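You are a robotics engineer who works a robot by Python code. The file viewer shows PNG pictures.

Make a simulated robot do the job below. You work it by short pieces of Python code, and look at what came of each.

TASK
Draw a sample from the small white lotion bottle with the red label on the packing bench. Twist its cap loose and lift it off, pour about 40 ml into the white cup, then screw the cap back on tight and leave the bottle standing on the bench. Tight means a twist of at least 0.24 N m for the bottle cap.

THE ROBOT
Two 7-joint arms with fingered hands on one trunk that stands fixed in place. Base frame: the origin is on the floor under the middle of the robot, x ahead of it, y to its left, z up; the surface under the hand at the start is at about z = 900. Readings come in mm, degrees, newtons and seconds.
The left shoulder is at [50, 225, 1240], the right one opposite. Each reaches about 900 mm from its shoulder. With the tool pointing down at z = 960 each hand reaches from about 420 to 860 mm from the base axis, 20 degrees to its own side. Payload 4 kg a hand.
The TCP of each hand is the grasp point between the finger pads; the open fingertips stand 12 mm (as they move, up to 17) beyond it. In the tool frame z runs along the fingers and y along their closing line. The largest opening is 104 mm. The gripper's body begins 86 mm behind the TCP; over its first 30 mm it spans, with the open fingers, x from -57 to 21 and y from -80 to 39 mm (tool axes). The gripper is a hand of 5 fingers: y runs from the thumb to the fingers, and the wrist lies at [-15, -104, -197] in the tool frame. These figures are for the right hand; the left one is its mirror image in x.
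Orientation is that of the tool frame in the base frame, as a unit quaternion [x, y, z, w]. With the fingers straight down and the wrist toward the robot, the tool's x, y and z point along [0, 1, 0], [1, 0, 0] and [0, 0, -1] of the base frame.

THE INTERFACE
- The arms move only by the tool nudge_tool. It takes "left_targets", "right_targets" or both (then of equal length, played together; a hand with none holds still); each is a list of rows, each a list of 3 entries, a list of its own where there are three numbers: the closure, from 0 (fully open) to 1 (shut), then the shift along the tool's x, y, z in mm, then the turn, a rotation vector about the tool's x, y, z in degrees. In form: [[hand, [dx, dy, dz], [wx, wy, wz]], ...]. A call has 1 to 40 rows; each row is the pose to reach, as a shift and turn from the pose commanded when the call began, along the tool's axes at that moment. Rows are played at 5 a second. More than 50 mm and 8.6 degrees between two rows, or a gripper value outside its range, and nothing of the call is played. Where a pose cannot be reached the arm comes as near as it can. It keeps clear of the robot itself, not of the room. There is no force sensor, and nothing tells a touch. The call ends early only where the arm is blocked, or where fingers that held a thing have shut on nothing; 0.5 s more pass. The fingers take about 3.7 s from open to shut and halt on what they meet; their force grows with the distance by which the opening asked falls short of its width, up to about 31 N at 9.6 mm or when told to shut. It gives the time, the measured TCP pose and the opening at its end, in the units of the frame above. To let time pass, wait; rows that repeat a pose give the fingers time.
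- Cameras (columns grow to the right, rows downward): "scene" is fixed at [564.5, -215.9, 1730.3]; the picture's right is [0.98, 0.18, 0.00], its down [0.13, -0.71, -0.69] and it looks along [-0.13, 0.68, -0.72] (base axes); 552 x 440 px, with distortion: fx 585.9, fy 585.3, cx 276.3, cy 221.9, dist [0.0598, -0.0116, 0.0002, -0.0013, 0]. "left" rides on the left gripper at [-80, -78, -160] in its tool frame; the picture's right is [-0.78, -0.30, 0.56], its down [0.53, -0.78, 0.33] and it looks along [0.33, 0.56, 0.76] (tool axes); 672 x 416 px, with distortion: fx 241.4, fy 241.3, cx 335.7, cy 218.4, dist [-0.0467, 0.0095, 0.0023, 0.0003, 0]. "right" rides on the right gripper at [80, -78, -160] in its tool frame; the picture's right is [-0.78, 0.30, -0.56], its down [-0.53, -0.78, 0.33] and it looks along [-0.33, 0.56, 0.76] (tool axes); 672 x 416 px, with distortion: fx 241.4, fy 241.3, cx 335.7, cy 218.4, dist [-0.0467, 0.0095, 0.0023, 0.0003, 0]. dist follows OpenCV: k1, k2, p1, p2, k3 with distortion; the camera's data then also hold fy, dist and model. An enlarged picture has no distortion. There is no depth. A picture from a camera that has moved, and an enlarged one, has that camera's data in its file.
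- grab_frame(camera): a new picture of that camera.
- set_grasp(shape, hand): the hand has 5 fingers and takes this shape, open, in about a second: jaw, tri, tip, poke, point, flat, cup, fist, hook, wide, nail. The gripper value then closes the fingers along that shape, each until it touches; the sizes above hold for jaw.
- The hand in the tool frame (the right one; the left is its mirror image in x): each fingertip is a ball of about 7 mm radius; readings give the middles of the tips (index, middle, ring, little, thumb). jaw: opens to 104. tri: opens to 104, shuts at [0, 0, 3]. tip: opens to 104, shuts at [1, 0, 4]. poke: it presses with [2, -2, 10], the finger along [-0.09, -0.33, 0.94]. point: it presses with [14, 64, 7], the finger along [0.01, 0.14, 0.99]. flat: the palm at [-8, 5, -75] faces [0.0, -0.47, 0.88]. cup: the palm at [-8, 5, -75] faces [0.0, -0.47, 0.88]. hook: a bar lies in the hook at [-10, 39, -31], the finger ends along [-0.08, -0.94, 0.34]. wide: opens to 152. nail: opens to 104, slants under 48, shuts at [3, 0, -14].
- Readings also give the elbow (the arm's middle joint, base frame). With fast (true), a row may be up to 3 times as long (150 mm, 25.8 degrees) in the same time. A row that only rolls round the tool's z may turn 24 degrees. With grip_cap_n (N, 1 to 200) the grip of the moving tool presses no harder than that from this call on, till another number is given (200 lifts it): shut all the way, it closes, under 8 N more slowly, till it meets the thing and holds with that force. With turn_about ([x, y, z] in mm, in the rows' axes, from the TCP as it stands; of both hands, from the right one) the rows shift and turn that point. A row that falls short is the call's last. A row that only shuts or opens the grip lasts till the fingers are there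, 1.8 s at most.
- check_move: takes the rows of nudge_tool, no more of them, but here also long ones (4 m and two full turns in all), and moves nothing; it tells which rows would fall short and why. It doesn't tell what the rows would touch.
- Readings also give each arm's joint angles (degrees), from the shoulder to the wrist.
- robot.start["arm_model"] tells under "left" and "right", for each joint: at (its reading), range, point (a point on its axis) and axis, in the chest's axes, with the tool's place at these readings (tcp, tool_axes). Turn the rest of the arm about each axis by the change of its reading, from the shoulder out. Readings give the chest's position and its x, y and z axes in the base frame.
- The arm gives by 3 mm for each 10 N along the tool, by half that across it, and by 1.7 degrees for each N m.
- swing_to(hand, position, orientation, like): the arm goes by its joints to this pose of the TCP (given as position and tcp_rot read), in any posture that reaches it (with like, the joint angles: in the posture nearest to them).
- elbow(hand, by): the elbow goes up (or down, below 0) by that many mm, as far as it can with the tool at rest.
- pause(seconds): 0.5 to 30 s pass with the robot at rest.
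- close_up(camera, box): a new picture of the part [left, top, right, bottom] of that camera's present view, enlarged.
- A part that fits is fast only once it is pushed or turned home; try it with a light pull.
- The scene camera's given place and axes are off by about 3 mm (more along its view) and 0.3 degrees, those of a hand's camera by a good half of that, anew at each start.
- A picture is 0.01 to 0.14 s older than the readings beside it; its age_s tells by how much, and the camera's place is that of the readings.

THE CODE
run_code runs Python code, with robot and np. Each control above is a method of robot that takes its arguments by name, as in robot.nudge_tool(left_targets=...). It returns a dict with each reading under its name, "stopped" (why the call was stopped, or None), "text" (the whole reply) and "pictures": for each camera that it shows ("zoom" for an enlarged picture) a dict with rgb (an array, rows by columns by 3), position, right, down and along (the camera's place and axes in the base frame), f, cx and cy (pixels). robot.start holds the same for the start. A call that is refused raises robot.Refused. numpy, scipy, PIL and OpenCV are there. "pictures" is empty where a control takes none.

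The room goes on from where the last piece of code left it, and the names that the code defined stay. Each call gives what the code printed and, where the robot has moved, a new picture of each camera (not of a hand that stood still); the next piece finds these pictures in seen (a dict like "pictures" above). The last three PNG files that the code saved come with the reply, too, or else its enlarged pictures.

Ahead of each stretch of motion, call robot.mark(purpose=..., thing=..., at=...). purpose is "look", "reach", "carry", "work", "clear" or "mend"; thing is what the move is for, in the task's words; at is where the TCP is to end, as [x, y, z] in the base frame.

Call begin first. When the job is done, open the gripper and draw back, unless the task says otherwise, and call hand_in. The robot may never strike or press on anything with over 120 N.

Request:
begin()

```text
The code runs in /workdir/runs/start0.
t: 0.0
left_position: [384.5, 534.0, 1213.0]
left_tcp_rot: [0.528, 0.849, 0.001, 0.0]
left_finger_gap: 103.9
left_shape: jaw
left_fingertips: [[-6.2, 58.5, 2.8], [11.3, 59.1, 4.3], [27.9, 60.2, 0.2], [43.2, 57.5, -19.4], [-0.4, -58.4, 1.8]]
left_joint angles: [-25.9, 80.3, 65.6, 114.8, 72.7, -100.7, 35.2]
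left_elbow: [39.2, 575.8, 1199.7]
right_position: [555.7, -0.3, 1184.1]
right_tcp_rot: [0.529, 0.849, 0.0, 0.0]
right_finger_gap: 103.6
right_shape: jaw
right_fingertips: [[5.4, 58.5, 2.8], [-11.2, 58.7, 3.7], [-28.0, 58.9, 0.6], [-42.9, 56.6, -18.9], [-0.1, -58.4, 2.4]]
right_joint angles: [86.3, 22.0, -61.3, 99.3, 63.4, -91.7, 43.1]
right_elbow: [380.6, -338.0, 1228.8]
chest position: [-0.5, 0.3, 1240.5]
chest axes: [[1.0, 0.0, 0.0], [0.0, 1.0, 0.0], [0.0, 0.0, 1.0]]
at 0 s; pictures: scene, right, left
```

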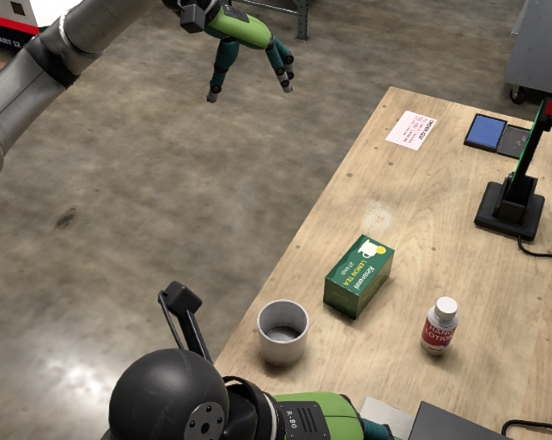

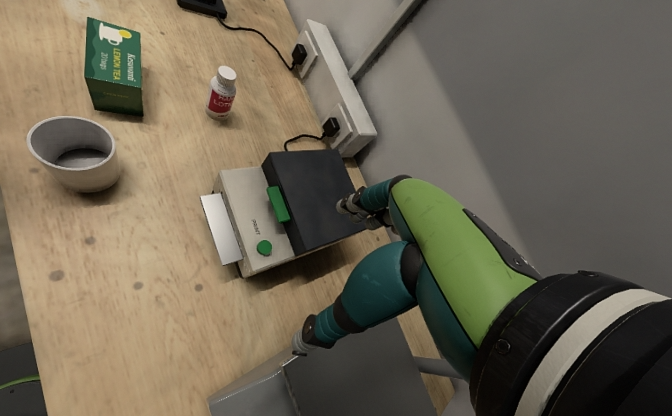

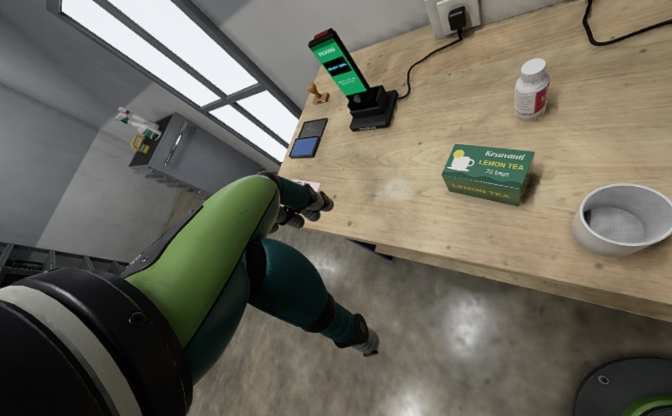

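```python
import json
print(robot.start.keys())
print(json.dumps(robot.start['arm_model'], default=lambda o: np.array(o).tolist()))
for k,p in robot.start['pictures'].items():
    print(k, {a:(b if a!='rgb' else b.shape) for a,b in p.items()})
z1=robot.close_up(camera='scene', box=[400,285,480,365])
z2=robot.close_up(camera='scene', box=[240,285,330,375])
z3=robot.close_up(camera='right', box=[185,55,265,130])
print(z1['text'])
print({a:(b if a!='rgb' else b.shape) for a,b in z1['pictures']['zoom'].items()})
```

```text
dict_keys(['stopped', 'text', 't', 'left_position', 'left_tcp_rot', 'left_finger_gap', 'left_shape', 'left_fingertips', 'left_joint angles', 'left_elbow', 'right_position', 'right_tcp_rot', 'right_finger_gap', 'right_shape', 'right_fingertips', 'right_joint angles', 'right_elbow', 'chest position', 'chest axes', 'pictures', 'arm_model'])
{"left": {"at": [-25.92, 80.31, 65.55, 114.8, 72.69, -100.74, 35.2], "range": [[-66.0, 170.0], [-23.0, 147.0], [-147.0, 147.0], [2.0, 144.0], [-164.0, 164.0], [-115.0, 115.0], [-172.0, 172.0]], "point": [[50.0, 155.0, 0.0], [50.0, 225.0, 0.0], [42.3, 328.5, -15.9], [39.5, 573.1, -40.5], [121.2, 563.3, 28.8], [283.8, 501.7, 170.6], [313.5, 516.4, 126.6]], "axis": [[0.0, -1.0, 0.0], [0.8994, 0.0, -0.4372], [0.0736, -0.9857, 0.1514], [0.6404, -0.0697, -0.7649], [-0.7249, 0.2743, -0.6319], [-0.0518, -0.9364, -0.3471], [-0.5398, -0.2661, 0.7986]], "slides": [false, false, false, false, false, false, false], "tcp": [384.1, 534.5, -26.7], "tool_axes": [[-0.4419, 0.8971, 0.0002], [0.8971, 0.4419, 0.0], [0.0, 0.0002, -1.0]]}, "right": {"at": [86.3, 22.03, -61.26, 99.29, 63.37, -91.66, 43.14], "range": [[-66.0, 170.0], [-23.0, 147.0], [-147.0, 147.0], [2.0, 144.0], [-164.0, 164.0], [-115.0, 115.0], [-172.0, 172.0]], "point": [[50.0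, -155.0, 0.0], [50.0, -225.0, 0.0], [147.1, -264.4, -6.3], [381.0, -340.0, -11.8], [422.0, -253.7, 37.3], [468.1, -60.1, 141.1], [497.7, -45.5, 97.1]], "axis": [[0.0, -1.0, 0.0], [-0.0646, 0.0, -0.9979], [0.9251, -0.3751, -0.0599], [-0.1233, -0.4458, 0.8866], [0.2052, 0.8627, 0.4623], [0.8126, -0.4134, 0.4108], [0.5393, 0.2662, -0.7989]], "slides": [false, false, false, false, false, false, false], "tcp": [555.0, -0.4, -56.2], "tool_axes": [[-0.4419, 0.8971, 0.0007], [0.8971, 0.4419, -0.0005], [-0.0007, 0.0004, -1.0]]}}
scene {'position': array([ 564.5, -215.9, 1730.3]), 'right': array([0.9833, 0.1818, 0.    ]), 'down': array([ 0.1313, -0.7101, -0.6918]), 'along': array([-0.1258,  0.6803, -0.7221]), 'f': 585.9, 'cx': 276.3, 'cy': 221.9, 'fy': 585.3, 'dist': array([ 0.0598, -0.0116,  0.0002, -0.0013,  0.    ]), 'model': 'radial', 'age_s': 0.102, 'rgb': (440, 552, 3)}
right {'position': array([ 449.3,   35.5, 1343.8]), 'right': array([ 0.6088, -0.5655,  0.5563]), 'down': array([-0.4598, -0.823 , -0.3335]), 'along': array([ 0.6466, -0.0528, -0.7611]), 'f': 241.4, 'cx': 335.7, 'cy': 218.4, 'fy': 241.3, 'dist': array([-0.0467,  0.0095,  0.0023,  0.0003,  0.    ]), 'model': 'radial', 'age_s': 0.096, 'rgb': (416, 672, 3)}
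left {'position': array([ 348.9,  427.1, 1374.1]), 'right': array([ 0.0777, -0.8272, -0.5564]), 'down': array([-0.9327,  0.1368, -0.3337]), 'along': array([ 0.3522,  0.5449, -0.7609]), 'f': 241.4, 'cx': 335.7, 'cy': 218.4, 'fy': 241.3, 'dist': array([-0.0467,  0.0095,  0.0023,  0.0003,  0.    ]), 'model': 'radial', 'age_s': 0.117, 'rgb': (416, 672, 3)}
5.56 times; it has an f, cx and cy of its own
{'position': array([ 564.5, -215.9, 1730.3]), 'right': array([0.9833, 0.1818, 0.    ]), 'down': array([ 0.1313, -0.7101, -0.6918]), 'along': array([-0.1258,  0.6803, -0.7221]), 'f': 3258.6, 'cx': -629.3, 'cy': -349.1, 'age_s': 0.102, 'rgb': (443, 552, 3)}
at 0 s; pictures: 002_zoom.png, 003_zoom.png, 004_zoom.png
```

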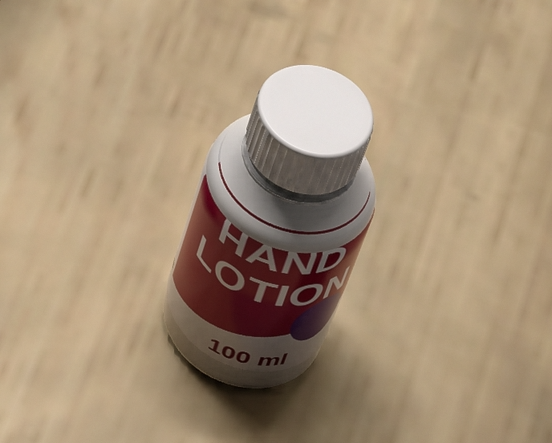

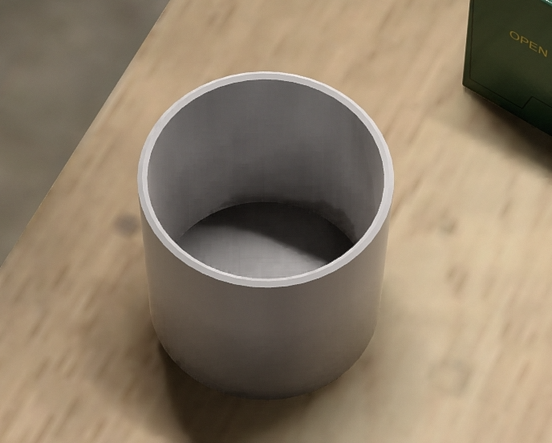

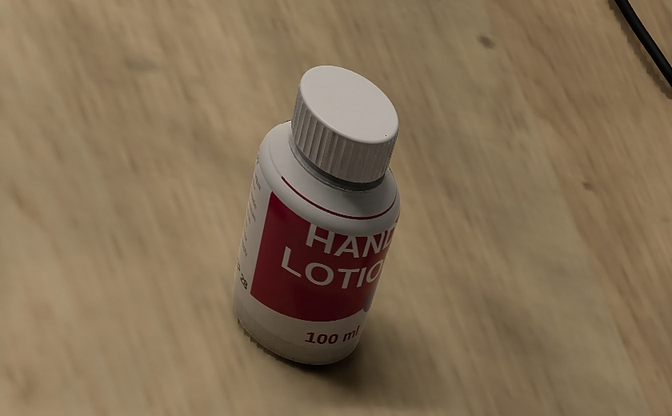

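```python
z4=robot.close_up(camera='left', box=[495,50,570,130])
z5=robot.close_up(camera='left', box=[562,170,672,270])
z6=robot.close_up(camera='right', box=[15,105,135,205])
for z in (z3,z4,z5,z6): print({a:(b if a!='rgb' else b.shape) for a,b in z['pictures']['zoom'].items()})
```

```text
{'position': array([ 449.3,   35.5, 1343.8]), 'right': array([ 0.6088, -0.5655,  0.5563]), 'down': array([-0.4598, -0.823 , -0.3335]), 'along': array([ 0.6466, -0.0528, -0.7611]), 'f': 1241.7, 'cx': 923.3, 'cy': 876.9, 'age_s': 0.096, 'rgb': (416, 672, 3)}
{'position': array([ 348.9,  427.1, 1374.1]), 'right': array([ 0.0777, -0.8272, -0.5564]), 'down': array([-0.9327,  0.1368, -0.3337]), 'along': array([ 0.3522,  0.5449, -0.7609]), 'f': 1145.8, 'cx': -639.0, 'cy': 848.6, 'age_s': 0.117, 'rgb': (416, 672, 3)}
{'position': array([ 348.9,  427.1, 1374.1]), 'right': array([ 0.0777, -0.8272, -0.5564]), 'down': array([-0.9327,  0.1368, -0.3337]), 'along': array([ 0.3522,  0.5449, -0.7609]), 'f': 947.7, 'cx': -816.3, 'cy': 206.5, 'age_s': 0.117, 'rgb': (416, 672, 3)}
{'position': array([ 449.3,   35.5, 1343.8]), 'right': array([ 0.6088, -0.5655,  0.5563]), 'down': array([-0.4598, -0.823 , -0.3335]), 'along': array([ 0.6466, -0.0528, -0.7611]), 'f': 931.8, 'cx': 1394.2, 'cy': 470.9, 'age_s': 0.096, 'rgb': (416, 672, 3)}
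at 0 s; pictures: 005_zoom.png, 006_zoom.png, 007_zoom.png
```

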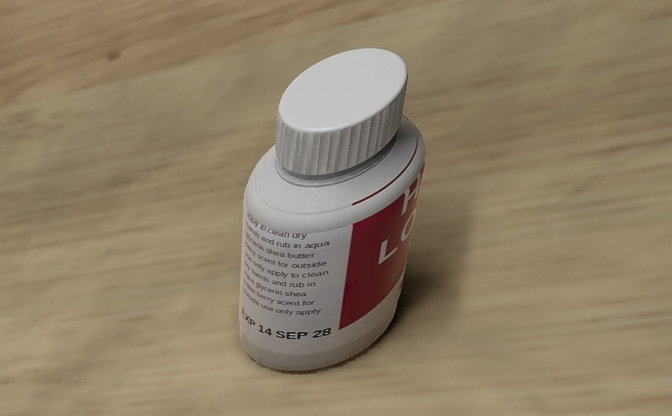

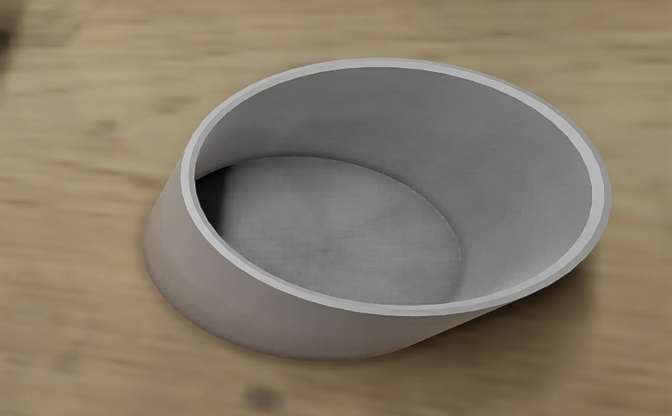

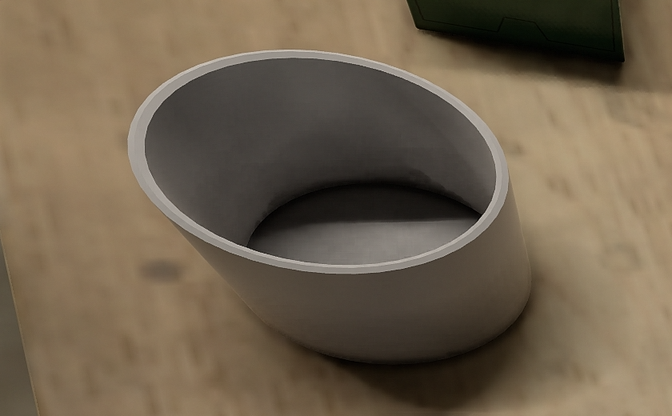

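```python
import cv2
from scipy.spatial.transform import Rotation as R, Slerp
from scipy.optimize import least_squares
from PIL import Image, ImageDraw
np.set_printoptions(precision=2, suppress=True)
def Z(z): return z['pictures']['zoom']
def cam_axes(p):
    M=np.array([p['right'],p['down'],p['along']]).T
    U,S,Vt=np.linalg.svd(M); return U@Vt
def ray(p,uv):
    if 'dist' in p:
        K=np.array([[p['f'],0,p['cx']],[0,p.get('fy',p['f']),p['cy']],[0,0,1]])
        xy=cv2.undistortPoints(np.array([[uv]],float),K,np.array(p['dist']))[0,0]
    else: xy=[(uv[0]-p['cx'])/p['f'],(uv[1]-p['cy'])/p['f']]
    d=cam_axes(p)@np.array([xy[0],xy[1],1]); return np.array(p['position']),d/np.linalg.norm(d)
def proj(p,X):
    X=np.atleast_2d(X).astype(float); c=(X-p['position'])@cam_axes(p)
    if 'dist' in p:
        K=np.array([[p['f'],0,p['cx']],[0,p.get('fy',p['f']),p['cy']],[0,0,1]])
        return cv2.projectPoints(c,np.zeros(3),np.zeros(3),K,np.array(p['dist']))[0][:,0]
    return np.c_[c[:,0]/c[:,2]*p['f']+p['cx'],c[:,1]/c[:,2]*p['f']+p['cy']]
def tri(obs):
    A=np.zeros((3,3));b=np.zeros(3)
    rs=[ray(p,uv) for p,uv in obs]
    for o,d in rs:
        M=np.eye(3)-np.outer(d,d);A+=M;b+=M@o
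    X=np.linalg.solve(A,b)
    return X,np.array([np.linalg.norm(np.cross(X-o,d)) for o,d in rs])
def onz(p,uv,z):
    o,d=ray(p,uv); return o+d*(z-o[2])/d[2]
print('cap top',tri([(Z(z1),(315.5,111)),(Z(z3),(349,104)),(Z(z4),(342.5,90))]))
print('cup top',tri([(Z(z2),(266,179)),(Z(z6),(319,161)),(Z(z5),(395,187))]))
def fitcircle(obs,x0):
    def res(x):
        r=[]
        for p,uvs in obs:
            for uv in uvs:
                P=onz(p,uv,x[2]); r.append(np.hypot(*(P[:2]-x[:2]))-x[3])
        return r
    s=least_squares(res,x0); return s.x,np.round(s.fun,1)
print(fitcircle([(Z(z1),[(258,103),(310,65),(373,118),(320,157)]),(Z(z3),[(300,88),(332,66),(398,120),(368,143)]),(Z(z4),[(278,112),(375,48),(407,68),(308,132)])],[720,290,1000,17]))
print(fitcircle([(Z(z2),[(138,180),(266,71),(394,180),(266,287)]),(Z(z6),[(128,145),(285,49),(509,180),(345,273)]),(Z(z5),[(181,175),(380,58),(611,195),(410,316)])],[500,230,1000,40]))
S=robot.start['pictures']
```

```text
cap top (array([ 719.97,  336.47, 1009.68]), array([3.07, 2.94, 0.54]))
cup top (array([478.67, 287.33, 974.34]), array([3.81, 2.32, 1.56]))
(array([ 720.23,  336.38, 1009.33,   15.46]), array([-0.3,  4.1,  1.1, -4.5,  0.3, -4.3,  0.1,  3.6, -0.1,  0.6,  0.1,
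       -0.7]))
(array([480.62, 289.13, 972.63,  39.89]), array([-1. ,  3.6,  1. , -3.2, -1.3, -3.2,  1.2,  2.5, -0.3, -0.6,  0.5,
        0.8]))
at 0 s; pictures: none, as the robot has not moved
```

```python
t1=robot.close_up(camera='scene', box=[310,225,410,325])
t2=robot.close_up(camera='right', box=[60,10,170,125])
t3=robot.close_up(camera='left', box=[435,130,545,215])
```

```text
at 0 s; pictures: 008_zoom.png, 009_zoom.png, 010_zoom.png
```

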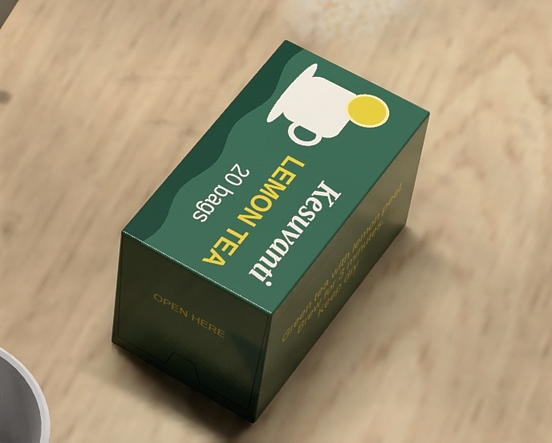

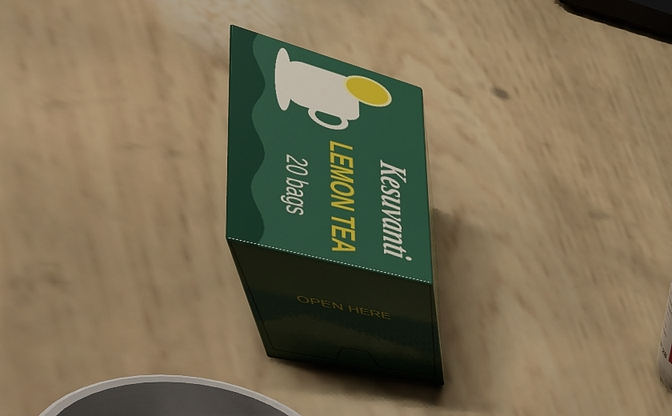

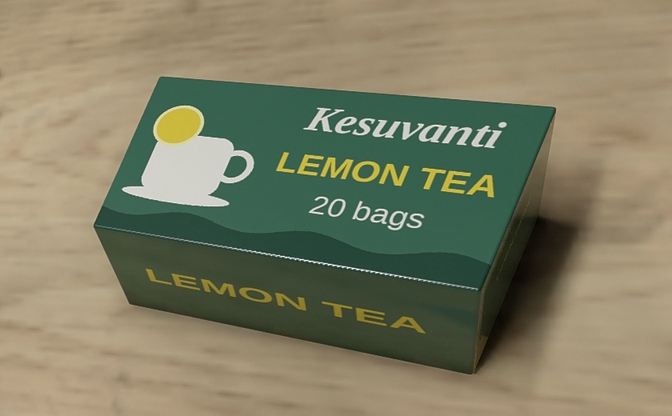

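```python
feats={
'A':[('scene',Z(t1),(287,40.5)),('right',Z(t2),(231,25)),('left',Z(t3),(94,226))],
'B':[('scene',Z(t1),(429.5,113)),('right',Z(t2),(421.5,87)),('left',Z(t3),(160.5,76.5))],
'C':[('scene',Z(t1),(272,314)),('right',Z(t2),(432,283.5)),('left',Z(t3),(555.5,107))],
'D':[('scene',Z(t1),(122,232)),('right',Z(t2),(226.5,238)),('left',Z(t3),(481,290.5))],
'Db':[('scene',Z(t1),(111.5,342)),('right',Z(t2),(268,356)),('left',Z(t3),(474,374))],
'Cb':[('scene',Z(t1),(253,423)),('right',Z(t2),(443,385))],
'lemon':[('scene',Z(t1),(368,110)),('right',Z(t2),(368.5,91)),('left',Z(t3),(178.5,124.5))],
'cap':[('scene',Z(z1),(315.5,111)),('right',Z(z3),(349,104)),('left',Z(z4),(342.5,90))],
}
for k,v in feats.items(): print(k,tri([(p,uv) for _,p,uv in v]))
cams=['scene','right','left']
def corr(p,c):
    A=cam_axes(p); q=dict(p); q['position']=p['position']+A@c[:3]
    B=A@R.from_rotvec(np.radians(c[3:])).as_matrix(); q['right'],q['down'],q['along']=B.T; return q
sig={'scene':np.array([3,3,5,.3,.3,.3]),'right':np.array([1.8,1.8,2.5,.2,.2,.2]),'left':np.array([1.8,1.8,2.5,.2,.2,.2])}
def bundle(feats):
    keys=list(feats); X0=np.array([tri([(p,uv) for _,p,uv in feats[k]])[0] for k in keys])
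    def res(x):
        C={c:x[6*i:6*i+6] for i,c in enumerate(cams)}; X=x[18:].reshape(-1,3); r=[]
        for c in cams: r+=list(C[c]/sig[c])
        for k,P in zip(keys,X):
            for c,p,uv in feats[k]: r+=list((proj(corr(p,C[c]),P)[0]-uv)/1.0)
        return r
    s=least_squares(res,np.r_[np.zeros(18),X0.ravel()])
    return {c:s.x[6*i:6*i+6] for i,c in enumerate(cams)},dict(zip(keys,s.x[18:].reshape(-1,3))),s.fun
CC,PT,rr=bundle(feats); print(CC,PT,rr)
def C(c,p): return corr(p,CC[c])
print(fitcircle([(C('scene',Z(z1)),[(258,103),(310,65),(373,118),(320,157)]),(C('right',Z(z3)),[(300,88),(332,66),(398,120),(368,143)]),(C('left',Z(z4)),[(278,112),(375,48),(407,68),(308,132)])],[720,290,1000,17]))
print(fitcircle([(C('scene',Z(z2)),[(138,180),(266,71),(394,180),(266,287)]),(C('right',Z(z6)),[(128,145),(285,49),(509,180),(345,273)]),(C('left',Z(z5)),[(181,175),(380,58),(611,195),(410,316)])],[500,230,1000,40]))
```

```text
A (array([586.29, 493.2 , 970.86]), array([3.32, 2.79, 0.69]))
B (array([643.74, 464.85, 971.73]), array([2.96, 2.62, 0.45]))
C (array([591.61, 357.31, 972.23]), array([3.19, 2.82, 0.46]))
D (array([533.85, 385.11, 971.97]), array([3.05, 2.55, 0.65]))
Db (array([533.79, 384.8 , 903.63]), array([3.13, 2.62, 0.76]))
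Cb (array([592.23, 360.32, 899.35]), array([3., 3.]))
lemon (array([620.15, 460.92, 972.23]), array([3.48, 3.06, 0.56]))
cap (array([ 719.97,  336.47, 1009.68]), array([3.07, 2.94, 0.54]))
{'scene': array([-0.92,  0.82, -1.03, -0.12, -0.03,  0.08]), 'right': array([ 0.49, -0.6 , -1.77,  0.1 , -0.05,  0.01]), 'left': array([ 0.53,  0.1 ,  1.86, -0.03, -0.02,  0.03])} {'A': array([585.44, 493.01, 970.92]), 'B': array([643.01, 464.96, 971.26]), 'C': array([591.22, 357.81, 971.12]), 'D': array([533.27, 385.51, 971.14]), 'Db': array([533.26, 385.27, 902.39]), 'Cb': array([590.94, 357.48, 902.36]), 'lemon': array([619.51, 461.01, 971.8 ]), 'cap': array([ 719.83,  336.95, 1008.5 ])} [-0.31  0.27 -0.21 -0.42 -0.09  0.27  0.27 -0.33 -0.71  0.5  -0.24  0.04
  0.3   0.06  0.74 -0.14 -0.1   0.14 -0.49 -0.1   0.48 -0.12 -0.11  0.07
  0.55 -0.68 -0.59  0.76  0.24 -0.08  0.03  0.23  0.04 -0.34  0.04  0.11
 -0.07 -0.22  0.07  0.17 -0.01 -0.02 -0.06 -0.09 -0.14  0.3  -0.08 -0.24
 -0.01  0.24 -0.07 -0.28  0.38  0.74 -0.44 -0.51  0.05  0.01 -0.27 -0.07
  0.47 -0.05 -0.07  0.12]
(array([ 720.06,  337.12, 1008.3 ,   15.28]), array([ 0.1,  0.1, -0.2, -0.2, -0.1, -0.2,  0.1,  0.1,  0.3,  0.2,  0. ,
       -0. ]))
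(array([480.07, 289.76, 971.08,  39.98]), array([ 0. ,  0.2, -0.2, -0. , -0.1, -0. ,  0.2,  0.1, -0. , -0. , -0.1,
       -0.1]))
at 0 s; pictures: none, as the robot has not moved
```

```python
def circ(c,r,n=(0,0,1),N=90):
    n=np.array(n,float);n/=np.linalg.norm(n); a=np.cross(n,[1,0,0] if abs(n[0])<.9 else [0,1,0]);a/=np.linalg.norm(a);b=np.cross(n,a)
    t=np.linspace(0,2*np.pi,N+1); return np.array(c)+r*(np.outer(np.cos(t),a)+np.outer(np.sin(t),b))
def overlay(p,curves,name,s=2,crop=None):
    im=Image.fromarray(np.array(p['rgb']).astype(np.uint8)); im=im.resize((im.width*s,im.height*s),Image.LANCZOS); d=ImageDraw.Draw(im)
    cols=['cyan','yellow','lime','magenta','orange','red','blue']
    for i,c in enumerate(curves):
        uv=(proj(p,c)+0.5)*s-0.5
        for q in uv: d.ellipse([q[0]-.7,q[1]-.7,q[0]+.7,q[1]+.7],fill=cols[i%7])
    if crop: im=im.crop([c*s for c in crop])
    im.save(name)
# rectified side view: resample on the vertical plane through the axis
def rect(p,c,name,w=45,z0=880,z1=1040,s=6):
    v=np.array([c[0],c[1],0])-p['position']; v[2]=0; v/=np.linalg.norm(v); u=np.cross(v,[0,0,1])
    xs=np.arange(-w,w,1/s); zs=np.arange(z1,z0,-1/s); XX,ZZ=np.meshgrid(xs,zs)
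    P=np.array([c[0],c[1],0])+XX[...,None]*u+ZZ[...,None]*np.array([0,0,1.])
    uv=proj(p,P.reshape(-1,3)).reshape(*XX.shape,2).astype(np.float32)
    return cv2.remap(np.array(p['rgb']).astype(np.uint8),uv[...,0],uv[...,1],cv2.INTER_CUBIC)
B0=np.array([720.06,337.1])
cv=[circ([*B0,z],r) for z,r in [(1008.3,15.3),(991,16),(987,13.5),(977,22),(905,22),(901.5,20)]]
overlay(C('scene',Z(z1)),cv,'a.png');overlay(C('right',Z(z3)),cv,'b.png');overlay(C('left',Z(z4)),cv,'c.png')
```

```text
at 0 s; pictures: a.png, b.png, c.png
```

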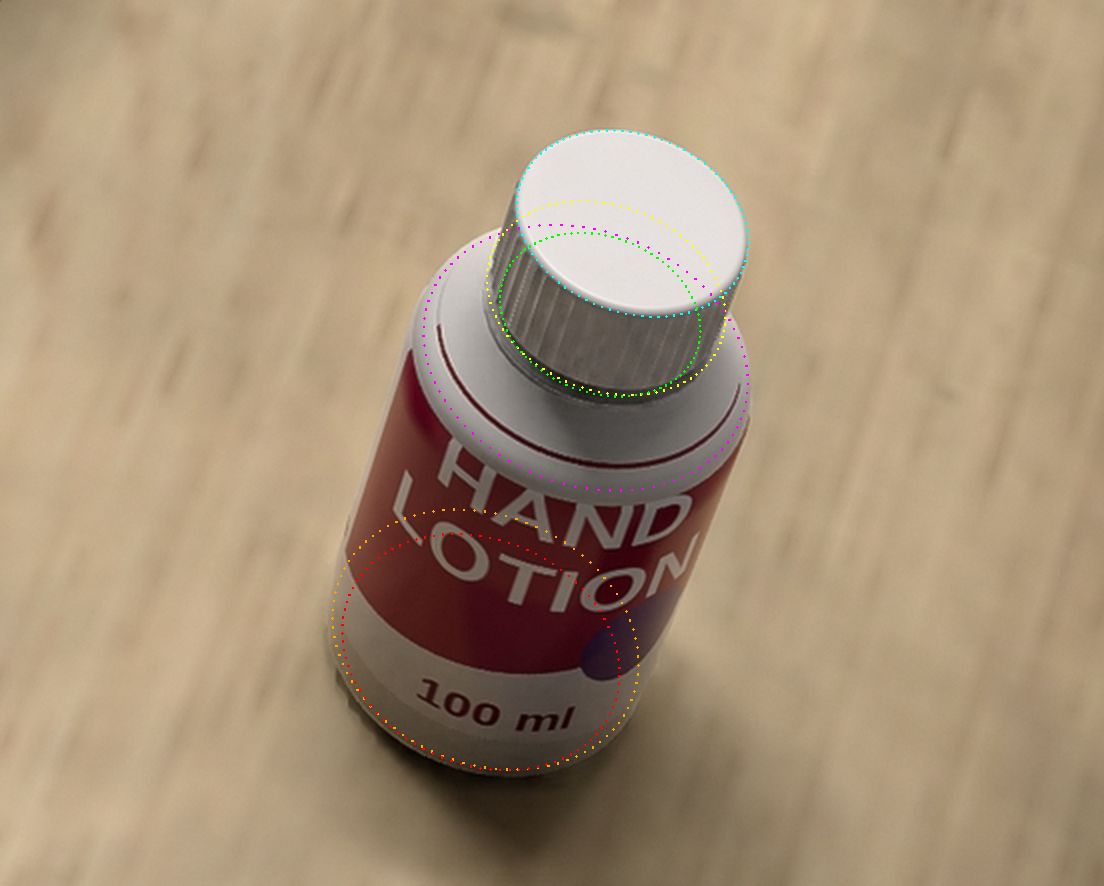

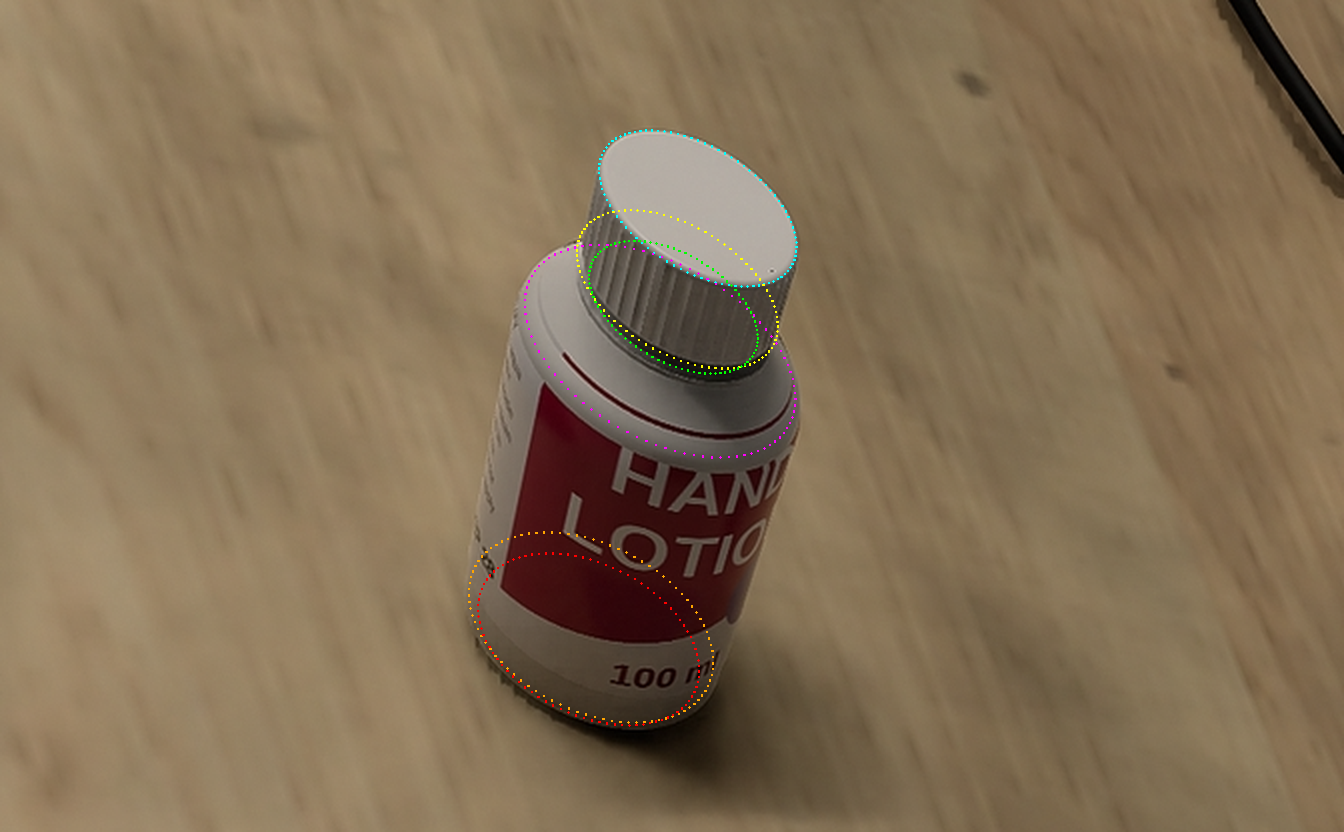

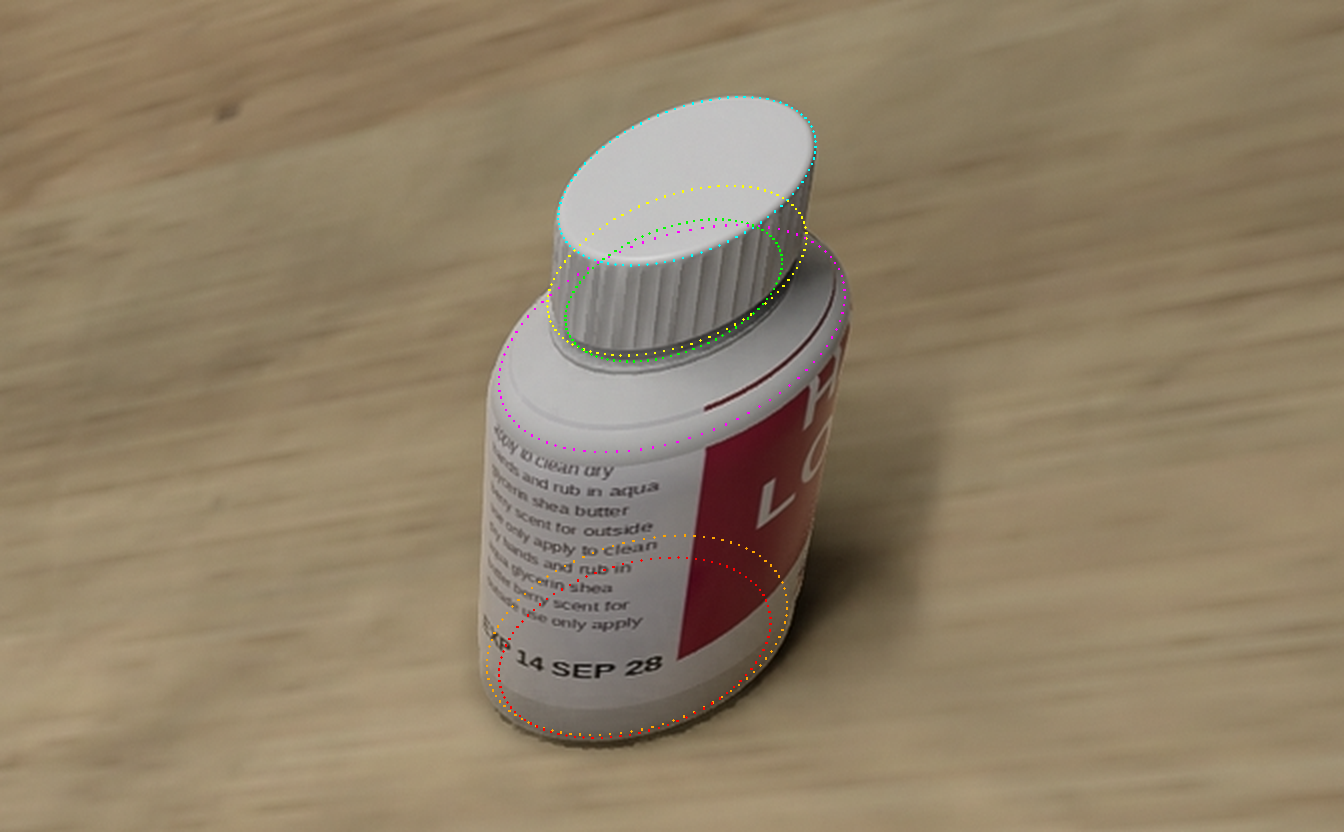

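```python
def topdown(p,z=901.5,x0=300,x1=1100,y0=-300,y1=900,s=0.8):
    xs=np.arange(x1,x0,-1/s); ys=np.arange(y1,y0,-1/s); YY,XX=np.meshgrid(ys,xs)
    P=np.stack([XX,YY,np.full_like(XX,z)],-1).reshape(-1,3)
    uv=proj(p,P).reshape(*XX.shape,2).astype(np.float32)
    im=cv2.remap(np.array(p['rgb']).astype(np.uint8),uv[...,0],uv[...,1],cv2.INTER_CUBIC)
    im=Image.fromarray(im); d=ImageDraw.Draw(im)
    for x in range(x0,x1+1,100): d.line([0,(x1-x)*s,im.width,(x1-x)*s],fill=(0,255,255)); d.text((2,(x1-x)*s+1),str(x),fill='yellow')
    for y in range(y0,y1+1,100): d.line([(y1-y)*s,0,(y1-y)*s,im.height],fill=(0,255,255)); d.text(((y1-y)*s+2,12),str(y),fill='yellow')
    return im
for c,n in zip(cams,'abc'): topdown(C(c,S[c])).save(n+'.png')
```

```text
at 0 s; pictures: a.png, b.png, c.png
```

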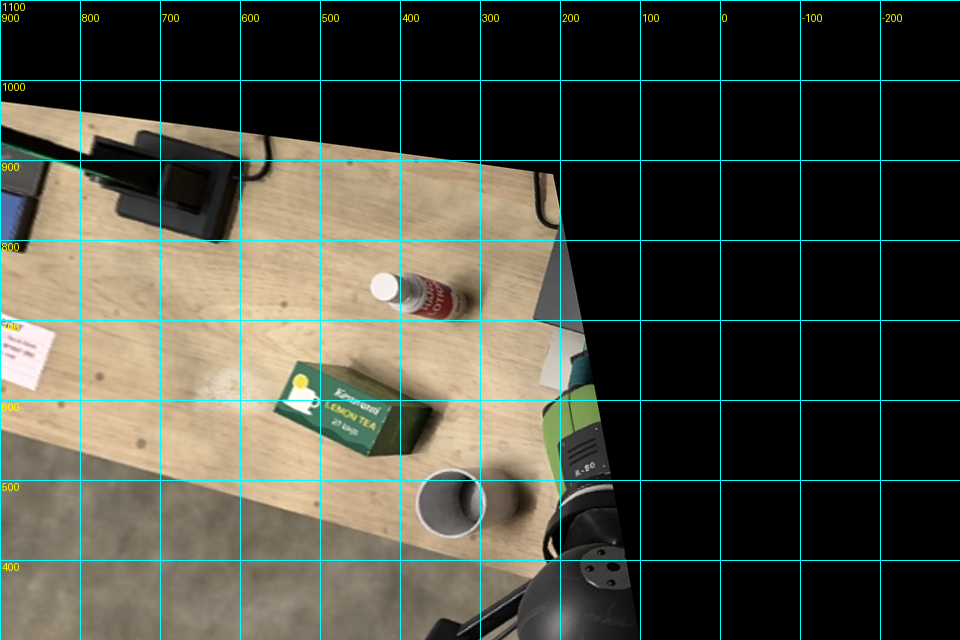

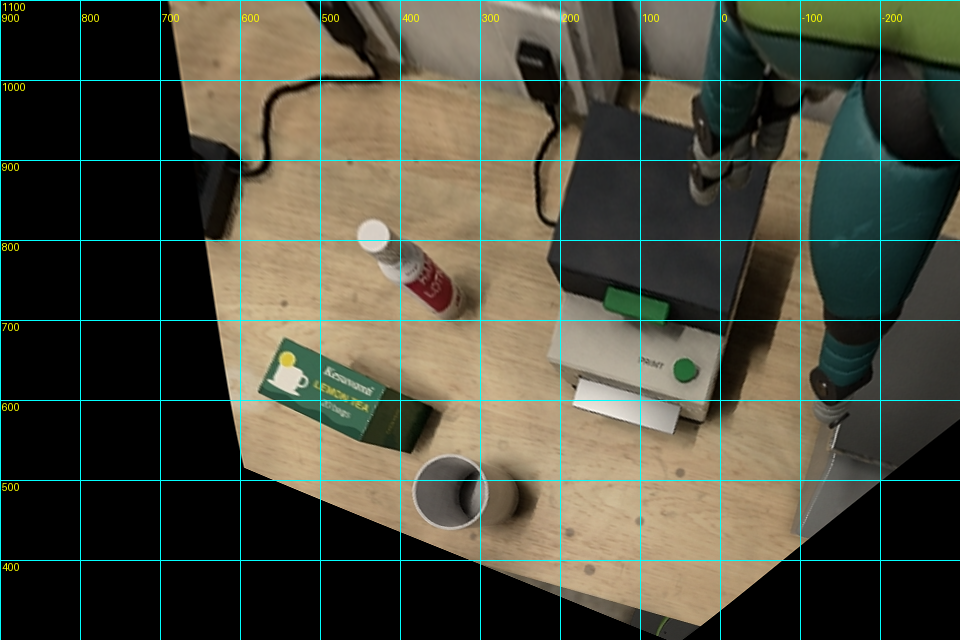

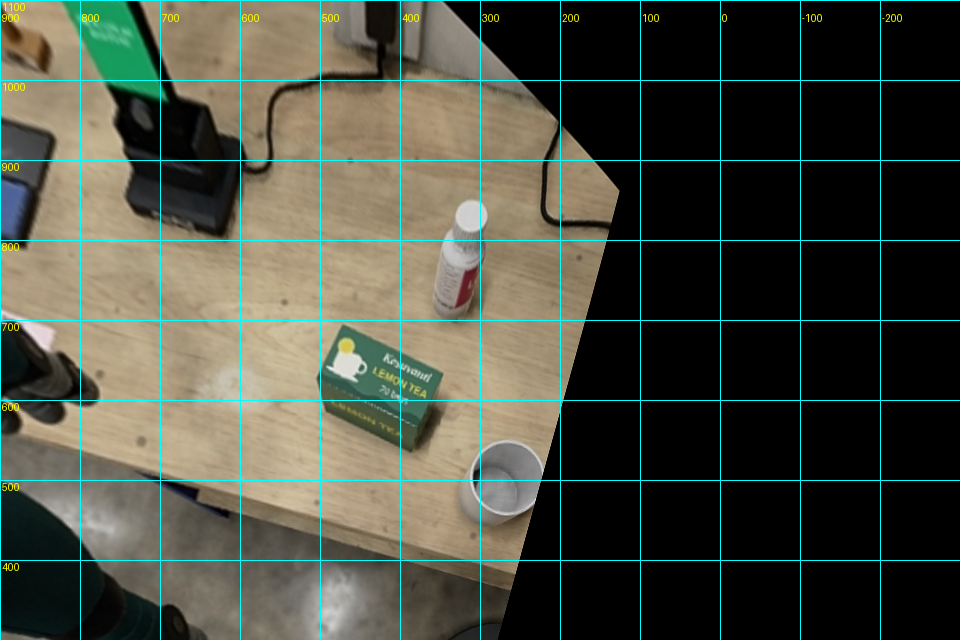

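```python
AM=robot.start['arm_model']; CH=np.array([0,0,1240.])
def fk(h,q,full=False):
    m=AM[h]; Rm=np.eye(3); t=np.zeros(3); pts=[];axs=[]
    for i in range(7):
        a=np.array(m['axis'][i]);a=a/np.linalg.norm(a); p=np.array(m['point'][i])
        pts.append(Rm@p+t+CH); axs.append(Rm@a)
        Ri=R.from_rotvec(a*np.radians(q[i]-m['at'][i])).as_matrix()
        t=t+Rm@(p-Ri@p); Rm=Rm@Ri
    P=Rm@np.array(m['tcp'])+t+CH; Rt=Rm@R.from_matrix(np.array(m['tool_axes']).T).as_matrix()
    return (P,Rt,np.array(pts),np.array(axs)) if full else (P,Rt)
def ik(h,P,Rt,q0,it=60,cen=0.3):
    rg=np.array(AM[h]['range']); q=np.array(q0,float); mid=rg.mean(1); hw=(rg[:,1]-rg[:,0])/2
    for k in range(it):
        p,r,pts,axs=fk(h,q,True)
        e=np.r_[(P-p)/300,R.from_matrix(Rt@r.T).as_rotvec()]
        J=np.r_[np.cross(axs,p-pts).T/300,axs.T]
        Jp=J.T@np.linalg.inv(J@J.T+1e-4*np.eye(6))
        g=-((q-mid)/hw)**5*cen*(k<it-8)
        dq=Jp@e+(np.eye(7)-Jp@J)@g
        n=np.abs(dq).max(); dq*=min(1,0.3/max(n,1e-9))
        q=np.clip(q+np.degrees(dq),rg[:,0]+2,rg[:,1]-2)
    p,r=fk(h,q); return q,np.linalg.norm(P-p),np.degrees(R.from_matrix(Rt@r.T).magnitude())
def Rz(a): return R.from_euler('z',a,degrees=True).as_matrix()
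def Rax(ax,a): ax=np.array(ax,float); return R.from_rotvec(ax/np.linalg.norm(ax)*np.radians(a)).as_matrix()
def Rside(head,pitch):
    p=np.radians(pitch); z=np.array([np.cos(p),0,-np.sin(p)]); y=np.array([0,1.,0]); return Rz(head)@np.array([np.cross(y,z),y,z]).T
def Rdown(yaw): return Rz(yaw)@np.array([[0,1,0],[1,0,0],[0,0,-1.]]).T
qL0=robot.start['left_joint angles']; qR0=robot.start['right_joint angles']
for pitch in (20,30):
  for head in (0,-20,-40,-60,-80,-100,-120):
    q,e,er=ik('left',np.array([720,337,957.]),Rside(head,pitch),[20,30,20,80,0,0,0])
    pts=fk('left',q,True)[2]
    print(pitch,head,q.round(),round(e,1),'wrist',pts[5].round(),'elbow',pts[3].round())
print('printer corner',tri([(C('scene',S['scene']),(421,401)),(C('right',S['right']),(270,152))]))
h1=robot.close_up(camera='scene', box=[150,0,310,120])
h2=robot.close_up(camera='scene', box=[90,260,410,440])
```

```text
20 0 [ 26. -14.  19.  84. -57. -37. 113.] 0.0 wrist [ 530.  232. 1010.] elbow [218. 144. 943.]
20 -20 [ 20.   6.   7.  88. -15. -37.  95.] 0.0 wrist [ 505.  304. 1010.] elbow [190. 261. 921.]
20 -40 [ 21.  15.   9.  84.  31. -35.  58.] 0.0 wrist [ 507.  379. 1010.] elbow [191. 318. 933.]
20 -60 [ 28.  24.   6.  70.  71. -43.  23.] 0.0 wrist [ 534.  450. 1010.] elbow [217. 368. 967.]
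20 -80 [ 43.  26.   4.  44.  88. -64.  -3.] 0.0 wrist [ 584.  507. 1010.] elbow [ 278.  382. 1025.]
20 -100 [ 67.  27. -17.   4. 102. -85. -28.] 42.7 wrist [ 623.  523. 1024.] elbow [ 349.  376. 1136.]
20 -120 [  64.   31.  -27.   21.  110. -101.  -22.] 119.5 wrist [ 635.  516. 1069.] elbow [ 332.  395. 1120.]
30 0 [ 57. -21.  73. 113. -46. -19.  45.] 426.7 wrist [ 386.  435. 1137.] elbow [ 332.  117. 1062.]
30 -20 [ 23.   9.   3.  89. -14. -50.  93.] 0.0 wrist [ 517.  300. 1043.] elbow [206. 281. 931.]
30 -40 [ 24.  16.   7.  85.  22. -45.  61.] 0.0 wrist [ 516.  372. 1043.] elbow [206. 321. 941.]
30 -60 [ 30.  24.   5.  73.  57. -49.  31.] 0.0 wrist [ 540.  439. 1043.] elbow [225. 370. 973.]
30 -80 [ 42.  30.  -4.  51.  83. -61.   2.] 0.0 wrist [ 586.  495. 1043.] elbow [ 271.  397. 1029.]
30 -100 [ 70.  26. -18.   4.  94. -81. -31.] 23.2 wrist [ 634.  519. 1049.] elbow [ 354.  374. 1148.]
30 -120 [ 66.  30. -31.  21. 104. -97. -27.] 99.1 wrist [ 644.  508. 1086.] elbow [ 337.  393. 1129.]
printer corner (array([ 679.49,  162.02, 1033.29]), array([0.57, 0.57]))
at 0 s; pictures: 011_zoom.png, 012_zoom.png
```

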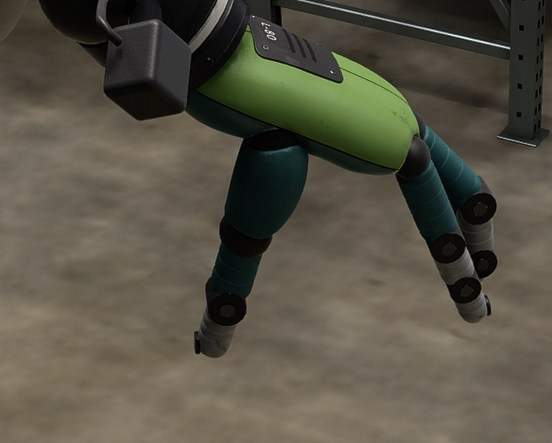

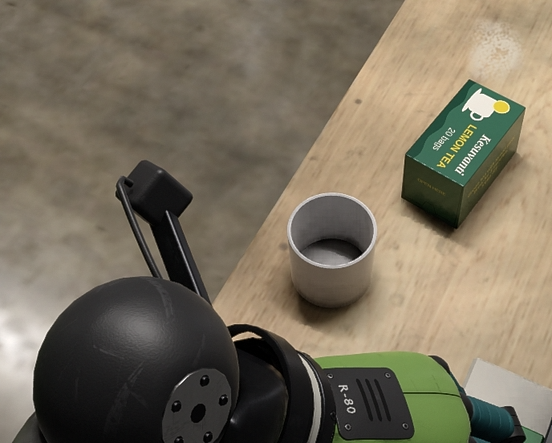

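```python
def sweep(h,P,Rf,vals,q0):
    out=[];q=np.array(q0,float)
    for v in vals:
        q2,e,er=ik(h,P,Rf(v),q,it=30)
        if e>1 or er>.5: break
        q=q2; out.append((v,q))
    return out
for W in [(720,337,1003),(440,190,1040),(470,170,1040),(500,190,1060),(440,190,1080),(560,250,1050)]:
    W=np.array(W,float); q,e,er=ik('left',W,Rdown(26),qL0)
    a=sweep('left',W,Rdown,range(20,300,10),q); b=sweep('left',W,Rdown,range(20,-340,-10),q)
    print(W,e,'max',a[-1] if a else None,'min',b[-1] if b else None)
g=robot.close_up(camera='right', box=[190,280,450,416])
g2=robot.close_up(camera='right', box=[185,135,385,295])
```

```text
[ 720.  337. 1003.] 43.82973407377847 max None min None
[ 440.  190. 1040.] 3.8131724593878115e-13 max (40, array([-53.22, 145.  ,  49.21, 131.98,  72.  , -81.79, 133.6 ])) min (-150, array([ -64.  ,  140.34,   51.96,   95.29,  145.15,  -81.45, -114.31]))
[ 470.  170. 1040.] 1.1368683772161603e-13 max (20, array([-52.97, 143.07,  47.72, 129.67,  64.09, -70.2 , 115.54])) min (-110, array([-63.1 , 133.86,  51.97,  99.23, 145.63, -59.89, -83.19]))
[ 500.  190. 1060.] 4.43961293735052e-13 max (30, array([-51.76, 143.63,  48.39, 122.97,  70.71, -73.4 , 115.73])) min (-110, array([-63.67, 134.65,  53.95,  91.49, 147.2 , -66.48, -86.  ]))
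[ 440.  190. 1080.] 1.2710574864626038e-13 max (40, array([-47.06, 144.24,  50.73, 131.57,  78.47, -82.24, 128.97])) min (-170, array([ -62.3 ,  144.63,   55.74,   92.87,  142.95,  -94.34, -126.26]))
[ 560.  250. 1050.] 5.684341886080802e-14 max (50, array([-55.52, 145.  ,  45.6 , 107.69,  76.  , -76.79, 119.35])) min (-80, array([-63.19, 129.54,  50.38,  86.43, 144.36, -54.8 , -68.82]))
at 0 s; pictures: 013_zoom.png, 014_zoom.png
```

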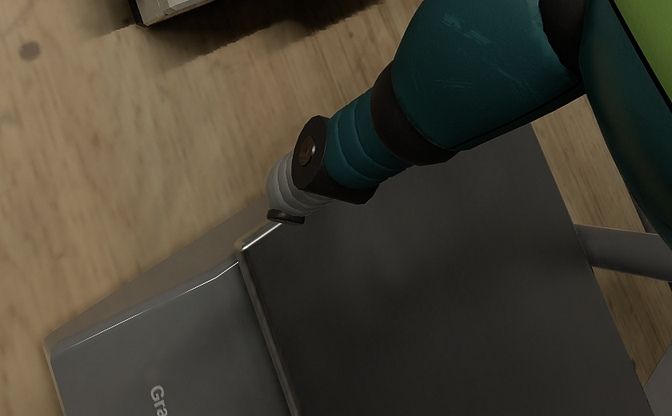

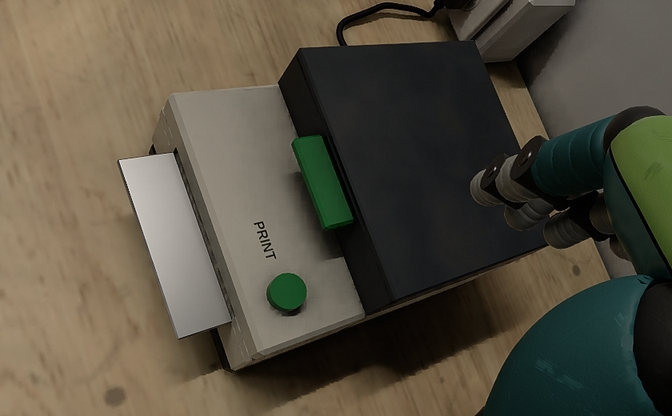

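```python
CMD={h:[np.array(AM[h]['tcp'])+CH,R.from_matrix(np.array(AM[h]['tool_axes']).T).as_matrix(),0.0] for h in ('left','right')}
def torows(h,path):
    P0,R0,_=CMD[h]
    return [[float(c),(R0.T@(np.array(P)-P0)).tolist(),np.degrees(R.from_matrix(R0.T@Rt).as_rotvec()).tolist()] for P,Rt,c in path]
def check(left=None,right=None,**kw):
    if left is not None: kw['left_targets']=torows('left',left)
    if right is not None: kw['right_targets']=torows('right',right)
    try: r=robot.check_move(**kw); return r
    except robot.Refused as e: return {'text':'REFUSED '+str(e)}
r=check(left=[([720,337,1100],Rdown(10),0),([720,337,1003],Rdown(10),0)]); print(r)
for W in [(440,190,1040),(470,170,1060)]:
  for sg in (1,-1):
    path=[([720,337,1003],Rdown(10),0),(W,Rdown(10),0)]+[(W,Rdown(10+sg*10*i),0) for i in range(1,30)]
    print(W,sg,check(left=path)['text'])
```

```text
{'stopped': None, 'text': 'every row is in reach\nleft fingertips at the last pose, as now bent (base frame): [[778.0, 341.0, 1000.0], [776.0, 358.0, 999.0], [774.0, 375.0, 1003.0], [769.0, 389.0, 1022.0], [662.0, 327.0, 1001.0]]', 'every row is in reach': '', 'left fingertips at the last pose, as now bent (base frame)': [[778.0, 341.0, 1000.0], [776.0, 358.0, 999.0], [774.0, 375.0, 1003.0], [769.0, 389.0, 1022.0], [662.0, 327.0, 1001.0]], 'pictures': {}}
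(440, 190, 1040) 1 left hand would fall short: row 14, 15, 16, 17, 18, 19, 20, 21, 22 (row 14: joint 3, 7 at its end (1 is at the shoulder); short by 3.0 mm and 12.0 degrees; another posture of the arm reaches the last pose)
left fingertips at the last pose, as now bent (base frame): [[464.0, 137.0, 1037.0], [479.0, 144.0, 1036.0], [494.0, 152.0, 1040.0], [506.0, 162.0, 1059.0], [411.0, 241.0, 1038.0]]
(440, 190, 1040) -1 left hand would fall short: row 19, 20, 21, 22, 23, 24, 25, 26, 27 (row 19: joint 3, 7 at its end (1 is at the shoulder); short by 2.0 mm and 83.0 degrees; another posture of the arm reaches the last pose)
left fingertips at the last pose, as now bent (base frame): [[456.0, 246.0, 1037.0], [439.0, 250.0, 1036.0], [423.0, 254.0, 1040.0], [408.0, 254.0, 1059.0], [430.0, 132.0, 1038.0]]
(470, 170, 1060) 1 left hand would fall short: row 14, 15, 16, 17, 18, 19, 20, 21, 22 (row 14: joint 3, 7 at its end (1 is at the shoulder); short by 1.0 mm and 5.0 degrees; another posture of the arm reaches the last pose)
left fingertips at the last pose, as now bent (base frame): [[494.0, 117.0, 1057.0], [509.0, 124.0, 1056.0], [524.0, 132.0, 1060.0], [536.0, 142.0, 1079.0], [441.0, 221.0, 1058.0]]
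(470, 170, 1060) -1 left hand would fall short: row 19, 20, 21, 22, 23, 24, 25, 26 (row 19: joint 3, 7 at its end (1 is at the shoulder); short by 2.0 mm and 74.0 degrees; another posture of the arm reaches the last pose)
left fingertips at the last pose, as now bent (base frame): [[486.0, 226.0, 1057.0], [469.0, 230.0, 1056.0], [453.0, 234.0, 1060.0], [438.0, 234.0, 1079.0], [460.0, 112.0, 1058.0]]
at 0 s; pictures: scene
```

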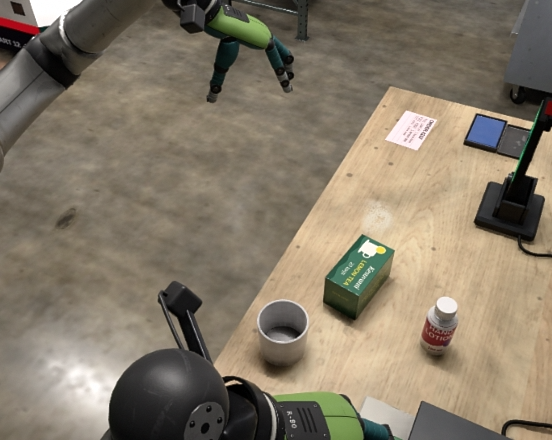

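```python
print('inner rim',fitcircle([(C('scene',Z(z2)),[(147.5,180),(266,79.5),(385,180),(266,279)]),(C('right',Z(z6)),[(145,145),(285,57),(496,180),(345,265)]),(C('left',Z(z5)),[(195,175),(380,67),(591,195),(410,305)])],[480,290,971,37]))
print('inner bottom',fitcircle([(C('scene',Z(z2)),[(180,240),(215,211),(262,201.5),(352,243)]),(C('right',Z(z6)),[(250,240),(295,198),(370,182),(478,211)]),(C('left',Z(z5)),[(200,177),(290,155),(380,173),(440,213),(461,258)])],[480,290,905,37]))
CUP=np.array([480.07,289.76])
cv=[circ([*CUP,z],r) for z,r in [(971.1,37),(905,37),(914,37),(901.5,38)]]
overlay(C('scene',Z(z2)),cv,'a.png');overlay(C('left',Z(z5)),cv,'c.png')
```

```text
inner rim (array([480.12, 289.72, 970.94,  36.98]), array([ 0.1,  0. , -0. ,  0. ,  0. ,  0.2, -0.1,  0.3, -0.1,  0. , -0.2,
       -0.2]))
inner bottom (array([480.39, 289.86, 904.71,  34.66]), array([-0.2,  0.5,  0. , -0.5, -0.1, -0.2,  0. , -0. ,  0.3,  0.4, -0.2,
       -0.1,  0. ]))
at 0 s; pictures: a.png, c.png
```

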